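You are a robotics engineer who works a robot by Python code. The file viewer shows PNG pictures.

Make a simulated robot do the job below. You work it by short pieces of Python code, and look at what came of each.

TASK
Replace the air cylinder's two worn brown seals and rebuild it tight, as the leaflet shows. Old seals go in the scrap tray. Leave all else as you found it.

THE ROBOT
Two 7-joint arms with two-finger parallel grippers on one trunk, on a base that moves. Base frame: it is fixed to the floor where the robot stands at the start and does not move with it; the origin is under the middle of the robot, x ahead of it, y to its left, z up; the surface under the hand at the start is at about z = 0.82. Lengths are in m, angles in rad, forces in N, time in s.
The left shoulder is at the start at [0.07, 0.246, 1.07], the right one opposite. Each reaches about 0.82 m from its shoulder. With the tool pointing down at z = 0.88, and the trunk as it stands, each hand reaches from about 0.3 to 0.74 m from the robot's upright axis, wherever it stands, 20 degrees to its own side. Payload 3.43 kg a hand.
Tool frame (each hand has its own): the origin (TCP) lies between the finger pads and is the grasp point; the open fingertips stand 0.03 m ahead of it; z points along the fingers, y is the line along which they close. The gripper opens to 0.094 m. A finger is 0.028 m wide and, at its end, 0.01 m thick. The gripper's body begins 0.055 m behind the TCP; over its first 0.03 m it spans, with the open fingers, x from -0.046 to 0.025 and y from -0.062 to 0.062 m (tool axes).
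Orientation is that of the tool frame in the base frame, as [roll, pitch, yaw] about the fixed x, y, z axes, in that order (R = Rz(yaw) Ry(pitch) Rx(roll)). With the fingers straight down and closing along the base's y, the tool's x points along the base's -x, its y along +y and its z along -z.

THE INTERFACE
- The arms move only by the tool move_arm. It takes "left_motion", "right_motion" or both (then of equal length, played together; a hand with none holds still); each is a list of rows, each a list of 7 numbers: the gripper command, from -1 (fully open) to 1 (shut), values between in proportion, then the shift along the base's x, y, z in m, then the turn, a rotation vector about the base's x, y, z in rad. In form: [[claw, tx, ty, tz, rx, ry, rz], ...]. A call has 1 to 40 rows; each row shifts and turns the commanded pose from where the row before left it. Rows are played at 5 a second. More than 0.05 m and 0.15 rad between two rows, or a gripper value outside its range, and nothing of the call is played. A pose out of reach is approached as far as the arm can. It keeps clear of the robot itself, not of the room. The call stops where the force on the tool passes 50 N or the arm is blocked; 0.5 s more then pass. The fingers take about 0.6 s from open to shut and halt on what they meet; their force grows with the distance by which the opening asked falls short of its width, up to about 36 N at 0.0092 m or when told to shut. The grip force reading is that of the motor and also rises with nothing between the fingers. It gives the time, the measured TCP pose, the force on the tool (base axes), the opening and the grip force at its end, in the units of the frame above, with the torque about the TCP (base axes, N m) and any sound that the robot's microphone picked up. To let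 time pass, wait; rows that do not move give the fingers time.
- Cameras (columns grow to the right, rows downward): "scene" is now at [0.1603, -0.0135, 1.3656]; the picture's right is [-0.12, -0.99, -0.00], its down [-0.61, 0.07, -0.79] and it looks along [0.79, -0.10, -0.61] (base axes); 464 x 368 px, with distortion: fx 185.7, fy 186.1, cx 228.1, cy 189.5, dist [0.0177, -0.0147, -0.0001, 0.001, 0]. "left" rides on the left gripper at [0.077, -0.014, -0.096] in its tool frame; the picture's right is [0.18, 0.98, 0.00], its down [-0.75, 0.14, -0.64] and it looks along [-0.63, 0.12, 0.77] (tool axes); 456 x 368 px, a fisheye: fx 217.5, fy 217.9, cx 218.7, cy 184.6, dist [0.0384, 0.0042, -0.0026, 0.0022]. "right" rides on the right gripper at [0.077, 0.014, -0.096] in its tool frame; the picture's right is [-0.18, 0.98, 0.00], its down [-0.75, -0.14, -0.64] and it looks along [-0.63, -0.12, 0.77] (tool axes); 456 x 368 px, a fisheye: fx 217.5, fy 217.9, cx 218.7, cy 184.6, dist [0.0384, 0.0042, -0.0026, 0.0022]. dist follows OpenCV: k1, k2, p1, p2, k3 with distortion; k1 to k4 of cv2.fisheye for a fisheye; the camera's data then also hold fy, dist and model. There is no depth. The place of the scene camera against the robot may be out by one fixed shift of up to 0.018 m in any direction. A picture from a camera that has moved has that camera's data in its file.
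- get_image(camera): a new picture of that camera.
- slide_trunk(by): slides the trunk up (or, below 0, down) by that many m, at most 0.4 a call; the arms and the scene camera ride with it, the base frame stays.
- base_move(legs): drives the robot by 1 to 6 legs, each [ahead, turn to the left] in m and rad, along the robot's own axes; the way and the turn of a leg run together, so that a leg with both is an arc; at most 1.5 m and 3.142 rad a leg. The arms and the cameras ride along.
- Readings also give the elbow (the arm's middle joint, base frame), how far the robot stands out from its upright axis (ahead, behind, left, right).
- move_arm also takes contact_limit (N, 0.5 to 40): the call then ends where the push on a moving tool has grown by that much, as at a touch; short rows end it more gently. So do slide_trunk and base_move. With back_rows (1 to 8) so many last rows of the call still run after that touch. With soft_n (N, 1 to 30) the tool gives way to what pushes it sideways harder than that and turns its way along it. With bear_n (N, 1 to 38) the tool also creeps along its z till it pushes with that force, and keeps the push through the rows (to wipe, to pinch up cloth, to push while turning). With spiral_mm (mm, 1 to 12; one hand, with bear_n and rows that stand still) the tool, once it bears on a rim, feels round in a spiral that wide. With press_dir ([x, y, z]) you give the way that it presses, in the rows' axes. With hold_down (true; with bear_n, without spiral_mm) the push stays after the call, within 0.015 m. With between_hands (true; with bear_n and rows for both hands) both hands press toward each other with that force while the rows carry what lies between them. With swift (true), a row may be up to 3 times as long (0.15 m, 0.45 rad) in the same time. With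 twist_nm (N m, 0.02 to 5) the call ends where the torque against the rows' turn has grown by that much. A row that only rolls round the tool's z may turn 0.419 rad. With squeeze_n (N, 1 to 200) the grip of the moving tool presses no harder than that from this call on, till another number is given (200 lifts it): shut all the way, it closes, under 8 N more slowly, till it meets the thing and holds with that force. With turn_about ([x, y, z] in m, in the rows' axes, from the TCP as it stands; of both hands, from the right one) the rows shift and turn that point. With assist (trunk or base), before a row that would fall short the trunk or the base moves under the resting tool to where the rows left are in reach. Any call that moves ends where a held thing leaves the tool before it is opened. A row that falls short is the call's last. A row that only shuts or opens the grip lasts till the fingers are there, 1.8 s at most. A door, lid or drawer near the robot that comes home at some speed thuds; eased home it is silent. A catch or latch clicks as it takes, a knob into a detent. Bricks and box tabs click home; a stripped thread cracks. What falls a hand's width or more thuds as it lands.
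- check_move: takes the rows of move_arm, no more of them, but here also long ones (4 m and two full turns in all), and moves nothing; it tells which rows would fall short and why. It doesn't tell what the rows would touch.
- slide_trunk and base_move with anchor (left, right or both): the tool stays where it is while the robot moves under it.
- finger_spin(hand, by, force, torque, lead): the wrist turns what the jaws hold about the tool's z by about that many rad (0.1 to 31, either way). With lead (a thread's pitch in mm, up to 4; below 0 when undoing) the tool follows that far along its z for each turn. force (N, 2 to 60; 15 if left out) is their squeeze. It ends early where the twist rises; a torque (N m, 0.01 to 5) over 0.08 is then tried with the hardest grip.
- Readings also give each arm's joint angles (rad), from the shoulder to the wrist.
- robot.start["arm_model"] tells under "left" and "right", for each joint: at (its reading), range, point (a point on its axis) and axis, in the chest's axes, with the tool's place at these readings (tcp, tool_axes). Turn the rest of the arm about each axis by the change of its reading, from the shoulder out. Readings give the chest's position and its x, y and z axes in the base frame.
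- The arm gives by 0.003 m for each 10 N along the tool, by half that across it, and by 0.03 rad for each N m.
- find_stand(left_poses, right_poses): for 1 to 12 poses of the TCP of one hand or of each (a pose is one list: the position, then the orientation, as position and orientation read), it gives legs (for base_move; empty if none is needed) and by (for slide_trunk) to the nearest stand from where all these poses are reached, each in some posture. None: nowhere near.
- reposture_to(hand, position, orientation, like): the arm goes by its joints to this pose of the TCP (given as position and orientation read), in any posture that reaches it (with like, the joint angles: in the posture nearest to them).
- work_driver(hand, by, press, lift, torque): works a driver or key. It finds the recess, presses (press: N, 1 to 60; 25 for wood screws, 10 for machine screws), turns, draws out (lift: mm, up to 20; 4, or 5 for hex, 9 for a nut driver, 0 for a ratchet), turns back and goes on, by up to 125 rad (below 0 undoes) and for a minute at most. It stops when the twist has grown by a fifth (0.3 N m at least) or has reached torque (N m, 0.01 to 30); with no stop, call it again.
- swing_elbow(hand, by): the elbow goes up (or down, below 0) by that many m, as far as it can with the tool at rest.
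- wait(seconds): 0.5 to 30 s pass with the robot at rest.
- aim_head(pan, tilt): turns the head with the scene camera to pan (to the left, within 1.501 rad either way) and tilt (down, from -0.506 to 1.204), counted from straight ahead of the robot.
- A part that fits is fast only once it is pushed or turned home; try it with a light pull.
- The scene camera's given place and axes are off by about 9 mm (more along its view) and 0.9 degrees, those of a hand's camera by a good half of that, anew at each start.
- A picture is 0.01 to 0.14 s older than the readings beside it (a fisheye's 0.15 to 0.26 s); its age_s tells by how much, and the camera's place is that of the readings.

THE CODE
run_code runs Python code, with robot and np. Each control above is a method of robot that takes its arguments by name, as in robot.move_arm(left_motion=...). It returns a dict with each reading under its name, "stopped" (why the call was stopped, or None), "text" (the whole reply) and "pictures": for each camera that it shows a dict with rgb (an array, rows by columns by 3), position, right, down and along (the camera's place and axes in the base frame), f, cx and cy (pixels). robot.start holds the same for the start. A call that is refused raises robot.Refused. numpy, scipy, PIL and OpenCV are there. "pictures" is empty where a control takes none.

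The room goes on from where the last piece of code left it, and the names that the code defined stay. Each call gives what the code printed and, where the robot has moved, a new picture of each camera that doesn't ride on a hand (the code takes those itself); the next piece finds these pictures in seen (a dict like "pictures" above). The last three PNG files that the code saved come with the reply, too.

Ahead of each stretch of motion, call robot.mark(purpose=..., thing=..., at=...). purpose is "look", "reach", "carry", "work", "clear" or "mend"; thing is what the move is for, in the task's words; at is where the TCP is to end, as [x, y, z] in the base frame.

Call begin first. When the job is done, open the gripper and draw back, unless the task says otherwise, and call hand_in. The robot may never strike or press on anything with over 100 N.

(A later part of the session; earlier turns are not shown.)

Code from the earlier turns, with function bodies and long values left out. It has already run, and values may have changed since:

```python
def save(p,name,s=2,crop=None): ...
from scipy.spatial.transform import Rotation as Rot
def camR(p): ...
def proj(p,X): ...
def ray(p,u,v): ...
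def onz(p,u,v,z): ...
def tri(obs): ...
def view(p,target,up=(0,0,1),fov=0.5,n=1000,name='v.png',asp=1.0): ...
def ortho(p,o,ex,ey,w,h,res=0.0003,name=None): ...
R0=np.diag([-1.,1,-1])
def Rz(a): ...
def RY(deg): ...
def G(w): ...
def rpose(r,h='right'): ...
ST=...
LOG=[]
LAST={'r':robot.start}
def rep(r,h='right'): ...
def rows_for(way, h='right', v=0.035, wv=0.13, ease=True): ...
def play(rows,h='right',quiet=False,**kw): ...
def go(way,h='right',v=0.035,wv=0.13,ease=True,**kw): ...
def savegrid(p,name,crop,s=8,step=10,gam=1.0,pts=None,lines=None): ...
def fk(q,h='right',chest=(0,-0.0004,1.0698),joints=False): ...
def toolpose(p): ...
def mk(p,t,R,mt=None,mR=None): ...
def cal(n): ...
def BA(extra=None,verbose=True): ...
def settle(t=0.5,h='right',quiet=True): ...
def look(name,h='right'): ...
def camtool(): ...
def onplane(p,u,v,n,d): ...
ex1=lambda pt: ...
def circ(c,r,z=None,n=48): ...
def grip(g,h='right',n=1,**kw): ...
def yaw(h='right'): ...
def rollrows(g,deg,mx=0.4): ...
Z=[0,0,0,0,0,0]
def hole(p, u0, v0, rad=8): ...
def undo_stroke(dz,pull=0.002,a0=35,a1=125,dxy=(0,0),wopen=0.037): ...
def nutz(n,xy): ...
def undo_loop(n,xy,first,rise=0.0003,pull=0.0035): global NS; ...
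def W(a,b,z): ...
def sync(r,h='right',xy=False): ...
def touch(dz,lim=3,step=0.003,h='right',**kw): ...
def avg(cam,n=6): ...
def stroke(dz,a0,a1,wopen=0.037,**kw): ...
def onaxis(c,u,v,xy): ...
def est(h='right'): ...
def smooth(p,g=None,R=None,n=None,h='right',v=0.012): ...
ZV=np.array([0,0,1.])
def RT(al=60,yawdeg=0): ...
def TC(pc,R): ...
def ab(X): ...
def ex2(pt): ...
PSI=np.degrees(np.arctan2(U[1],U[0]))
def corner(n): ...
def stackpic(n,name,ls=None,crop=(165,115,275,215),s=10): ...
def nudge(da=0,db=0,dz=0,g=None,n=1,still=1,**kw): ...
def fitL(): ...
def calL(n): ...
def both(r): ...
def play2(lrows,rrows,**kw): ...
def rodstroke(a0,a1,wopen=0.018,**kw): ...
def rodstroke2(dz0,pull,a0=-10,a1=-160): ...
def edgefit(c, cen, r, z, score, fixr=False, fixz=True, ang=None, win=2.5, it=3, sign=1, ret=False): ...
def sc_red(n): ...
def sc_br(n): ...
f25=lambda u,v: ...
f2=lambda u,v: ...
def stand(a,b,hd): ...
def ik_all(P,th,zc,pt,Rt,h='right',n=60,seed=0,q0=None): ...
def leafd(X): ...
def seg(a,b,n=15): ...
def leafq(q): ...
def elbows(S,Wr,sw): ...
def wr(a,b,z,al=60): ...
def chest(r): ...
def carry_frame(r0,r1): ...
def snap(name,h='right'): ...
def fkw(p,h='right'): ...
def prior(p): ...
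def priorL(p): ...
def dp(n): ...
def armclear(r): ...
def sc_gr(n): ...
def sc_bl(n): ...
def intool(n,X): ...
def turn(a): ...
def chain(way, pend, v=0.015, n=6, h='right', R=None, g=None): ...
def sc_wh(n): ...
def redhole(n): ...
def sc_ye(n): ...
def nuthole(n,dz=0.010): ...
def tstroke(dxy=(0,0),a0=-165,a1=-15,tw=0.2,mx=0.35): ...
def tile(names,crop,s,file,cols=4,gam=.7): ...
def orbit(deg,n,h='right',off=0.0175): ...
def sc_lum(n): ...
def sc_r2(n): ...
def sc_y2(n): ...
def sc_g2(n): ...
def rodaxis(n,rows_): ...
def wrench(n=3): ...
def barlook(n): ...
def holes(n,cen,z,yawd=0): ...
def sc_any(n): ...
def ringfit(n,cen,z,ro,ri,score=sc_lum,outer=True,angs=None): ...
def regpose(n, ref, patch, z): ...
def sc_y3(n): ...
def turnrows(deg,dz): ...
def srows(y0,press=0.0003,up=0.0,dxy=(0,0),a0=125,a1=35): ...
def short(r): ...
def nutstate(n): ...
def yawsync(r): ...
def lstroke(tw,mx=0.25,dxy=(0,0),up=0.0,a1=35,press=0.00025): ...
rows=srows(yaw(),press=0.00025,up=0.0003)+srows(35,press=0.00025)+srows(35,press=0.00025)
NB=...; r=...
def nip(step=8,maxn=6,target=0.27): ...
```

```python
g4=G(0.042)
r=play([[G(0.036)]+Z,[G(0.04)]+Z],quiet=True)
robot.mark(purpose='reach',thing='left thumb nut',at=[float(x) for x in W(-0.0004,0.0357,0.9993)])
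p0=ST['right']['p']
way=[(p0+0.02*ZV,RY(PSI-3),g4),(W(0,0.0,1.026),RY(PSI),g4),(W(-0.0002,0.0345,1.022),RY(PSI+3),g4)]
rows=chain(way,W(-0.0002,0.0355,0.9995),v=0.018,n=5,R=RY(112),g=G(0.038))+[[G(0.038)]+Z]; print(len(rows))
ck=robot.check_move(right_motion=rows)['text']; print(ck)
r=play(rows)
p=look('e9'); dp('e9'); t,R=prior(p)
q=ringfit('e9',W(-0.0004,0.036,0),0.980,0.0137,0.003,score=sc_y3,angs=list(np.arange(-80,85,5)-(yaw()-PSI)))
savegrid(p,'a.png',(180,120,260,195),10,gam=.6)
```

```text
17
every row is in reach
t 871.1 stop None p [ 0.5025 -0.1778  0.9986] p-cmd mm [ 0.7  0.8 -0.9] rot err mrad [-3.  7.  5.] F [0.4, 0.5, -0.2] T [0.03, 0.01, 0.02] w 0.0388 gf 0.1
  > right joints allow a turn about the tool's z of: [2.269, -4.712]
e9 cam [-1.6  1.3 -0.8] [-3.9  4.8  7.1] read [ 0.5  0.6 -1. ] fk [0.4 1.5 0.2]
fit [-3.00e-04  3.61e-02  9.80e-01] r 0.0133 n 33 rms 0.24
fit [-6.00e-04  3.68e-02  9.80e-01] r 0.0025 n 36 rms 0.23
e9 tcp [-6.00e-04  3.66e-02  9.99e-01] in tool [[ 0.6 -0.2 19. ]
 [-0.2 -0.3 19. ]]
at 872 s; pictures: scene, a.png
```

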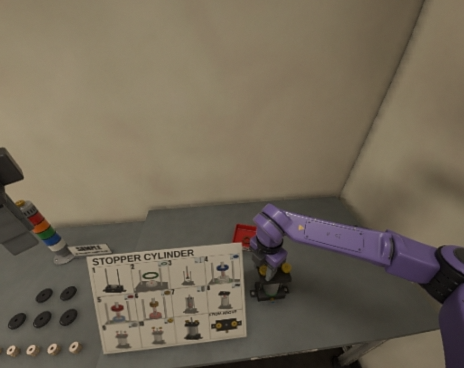

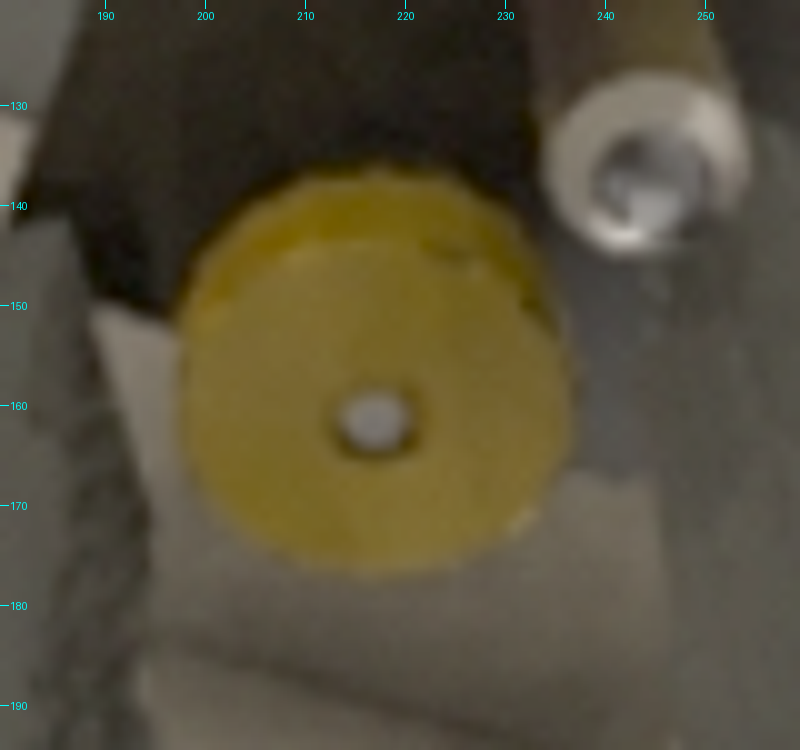

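```python
robot.mark(purpose='work',thing='left thumb nut (tighten)',at=[float(x) for x in ST['right']['p']])
r=play([[1]+Z],quiet=True); short(r)
nip(step=8,maxn=8,target=0.265)
```

```text
872.2 None ab [4.000e-04 3.620e-02 9.985e-01] F [ 2.2 -0.4  0.8] T [0.05, -0.03, 0.01] w 0.0269 []
yaw 104.0 873.1 None ab [-0.0014  0.037   0.9984] F [1.  1.7 0.7] T [0.02, 0.0, 0.21] w 0.0259 []
yaw 96.0 873.8 None ab [-0.0012  0.0369  0.9984] F [ 2.6  2.2 -0.1] T [0.01, -0.03, 0.38] w 0.0257 []
at 874 s; pictures: scene
```

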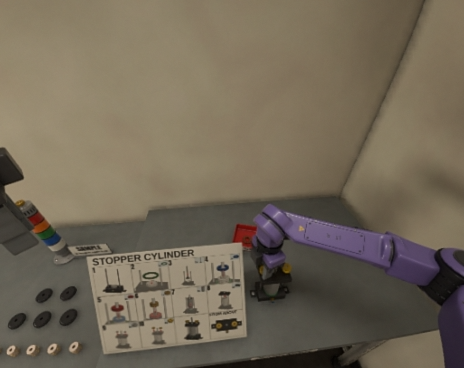

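```python
robot.mark(purpose='clear',thing='rebuilt cylinder',at=[float(x) for x in W(-0.03,-0.17,1.09)])
r=play([[G(0.036)]+Z,[G(0.04)]+Z],quiet=True); short(r)
p0=ST['right']['p']
way=[(p0+0.03*ZV,RY(PSI+3),G(0.042)),(W(-0.001,0.022,1.068),RY(PSI),G(0.05)),(W(-0.005,-0.05,1.085),None,G(0.07))]
rows=chain(way,W(-0.03,-0.17,1.09),v=0.026,n=5,g=-1)
gl=np.linspace(ST['left']['g'],-1,len(rows)); Lr=[[float(g)]+Z for g in gl]
ck=robot.check_move(right_motion=rows)['text']; print(ck)
r=play2(Lr,rows); both(r)
p=look('z1'); save(p,'a.png',2)
pa=avg('right',5); savegrid(pa,'b.png',(170,130,280,235),9,gam=.65)
s=avg('scene',5); save(s,'c.png',4,crop=(70,195,370,368))
```

```text
874.8 None ab [-0.0014  0.0374  0.9979] F [ 1.  -0.5  0.3] T [-0.02, -0.02, 0.01] w 0.0397 []
every row is in reach
878.1 None L [0.4832, 0.2485, 1.3394] [-0.6, -0.1, -0.2] [-0.04, -0.03, -0.01] 0.094 | R [0.4334, -0.3752, 1.0895] [-0.8, 1.3, 0.3] [-0.03, -0.01, 0.02] 0.0937 []
2.7520261250953473
0.8009159482758621
at 879 s; pictures: scene, a.png, b.png, c.png
```

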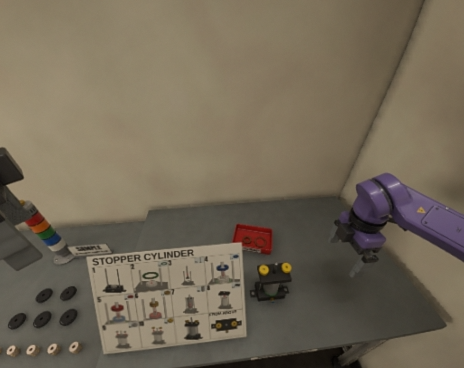

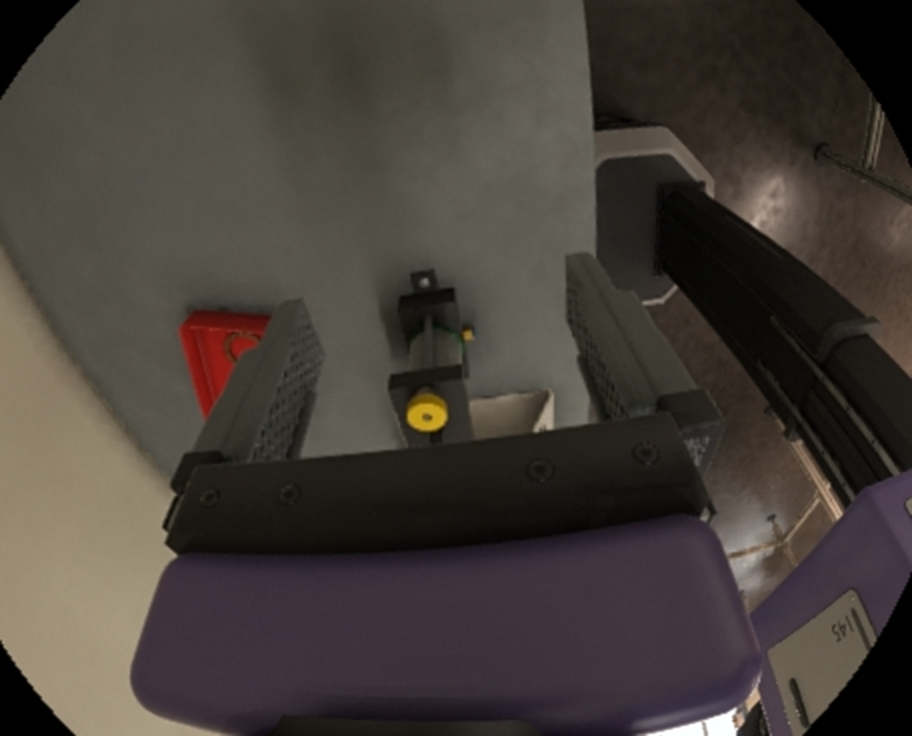

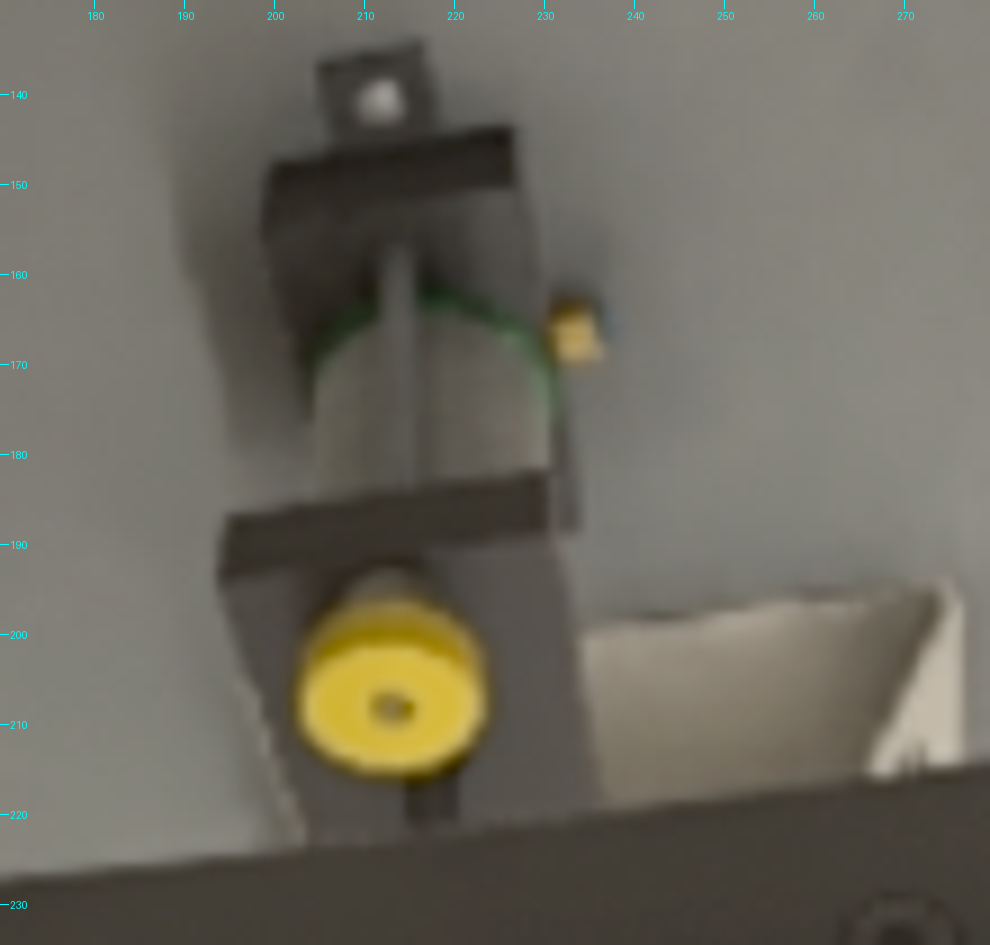

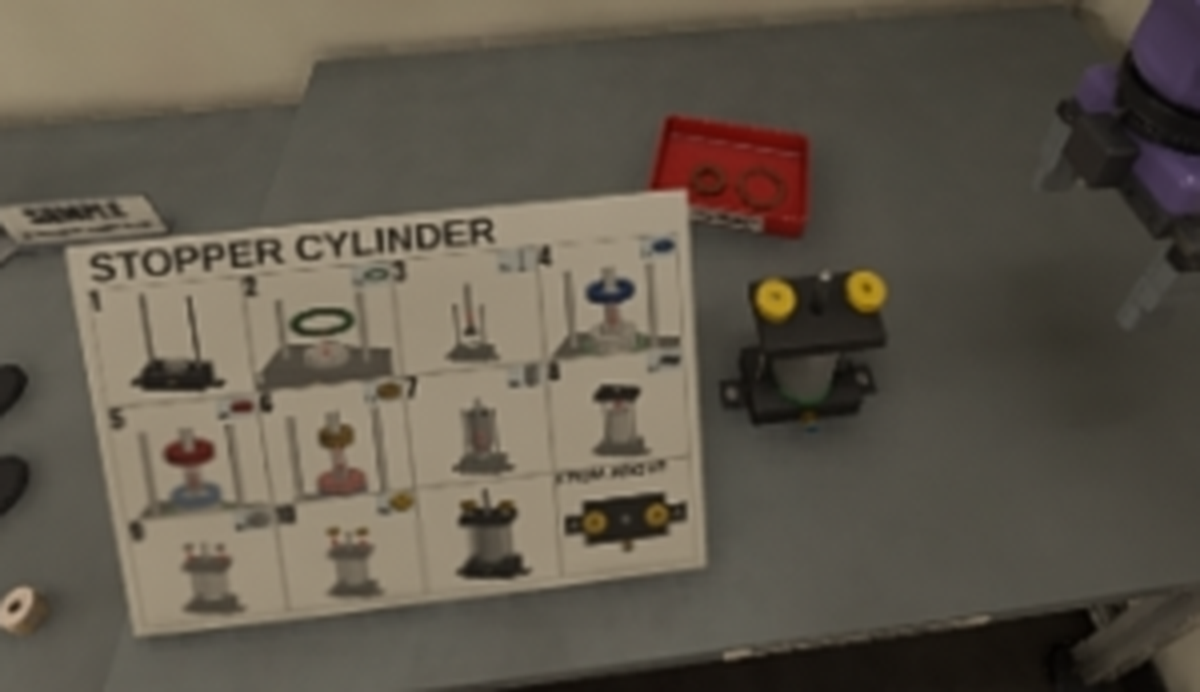

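Request:
hand_in()

```text
Handed in.
```

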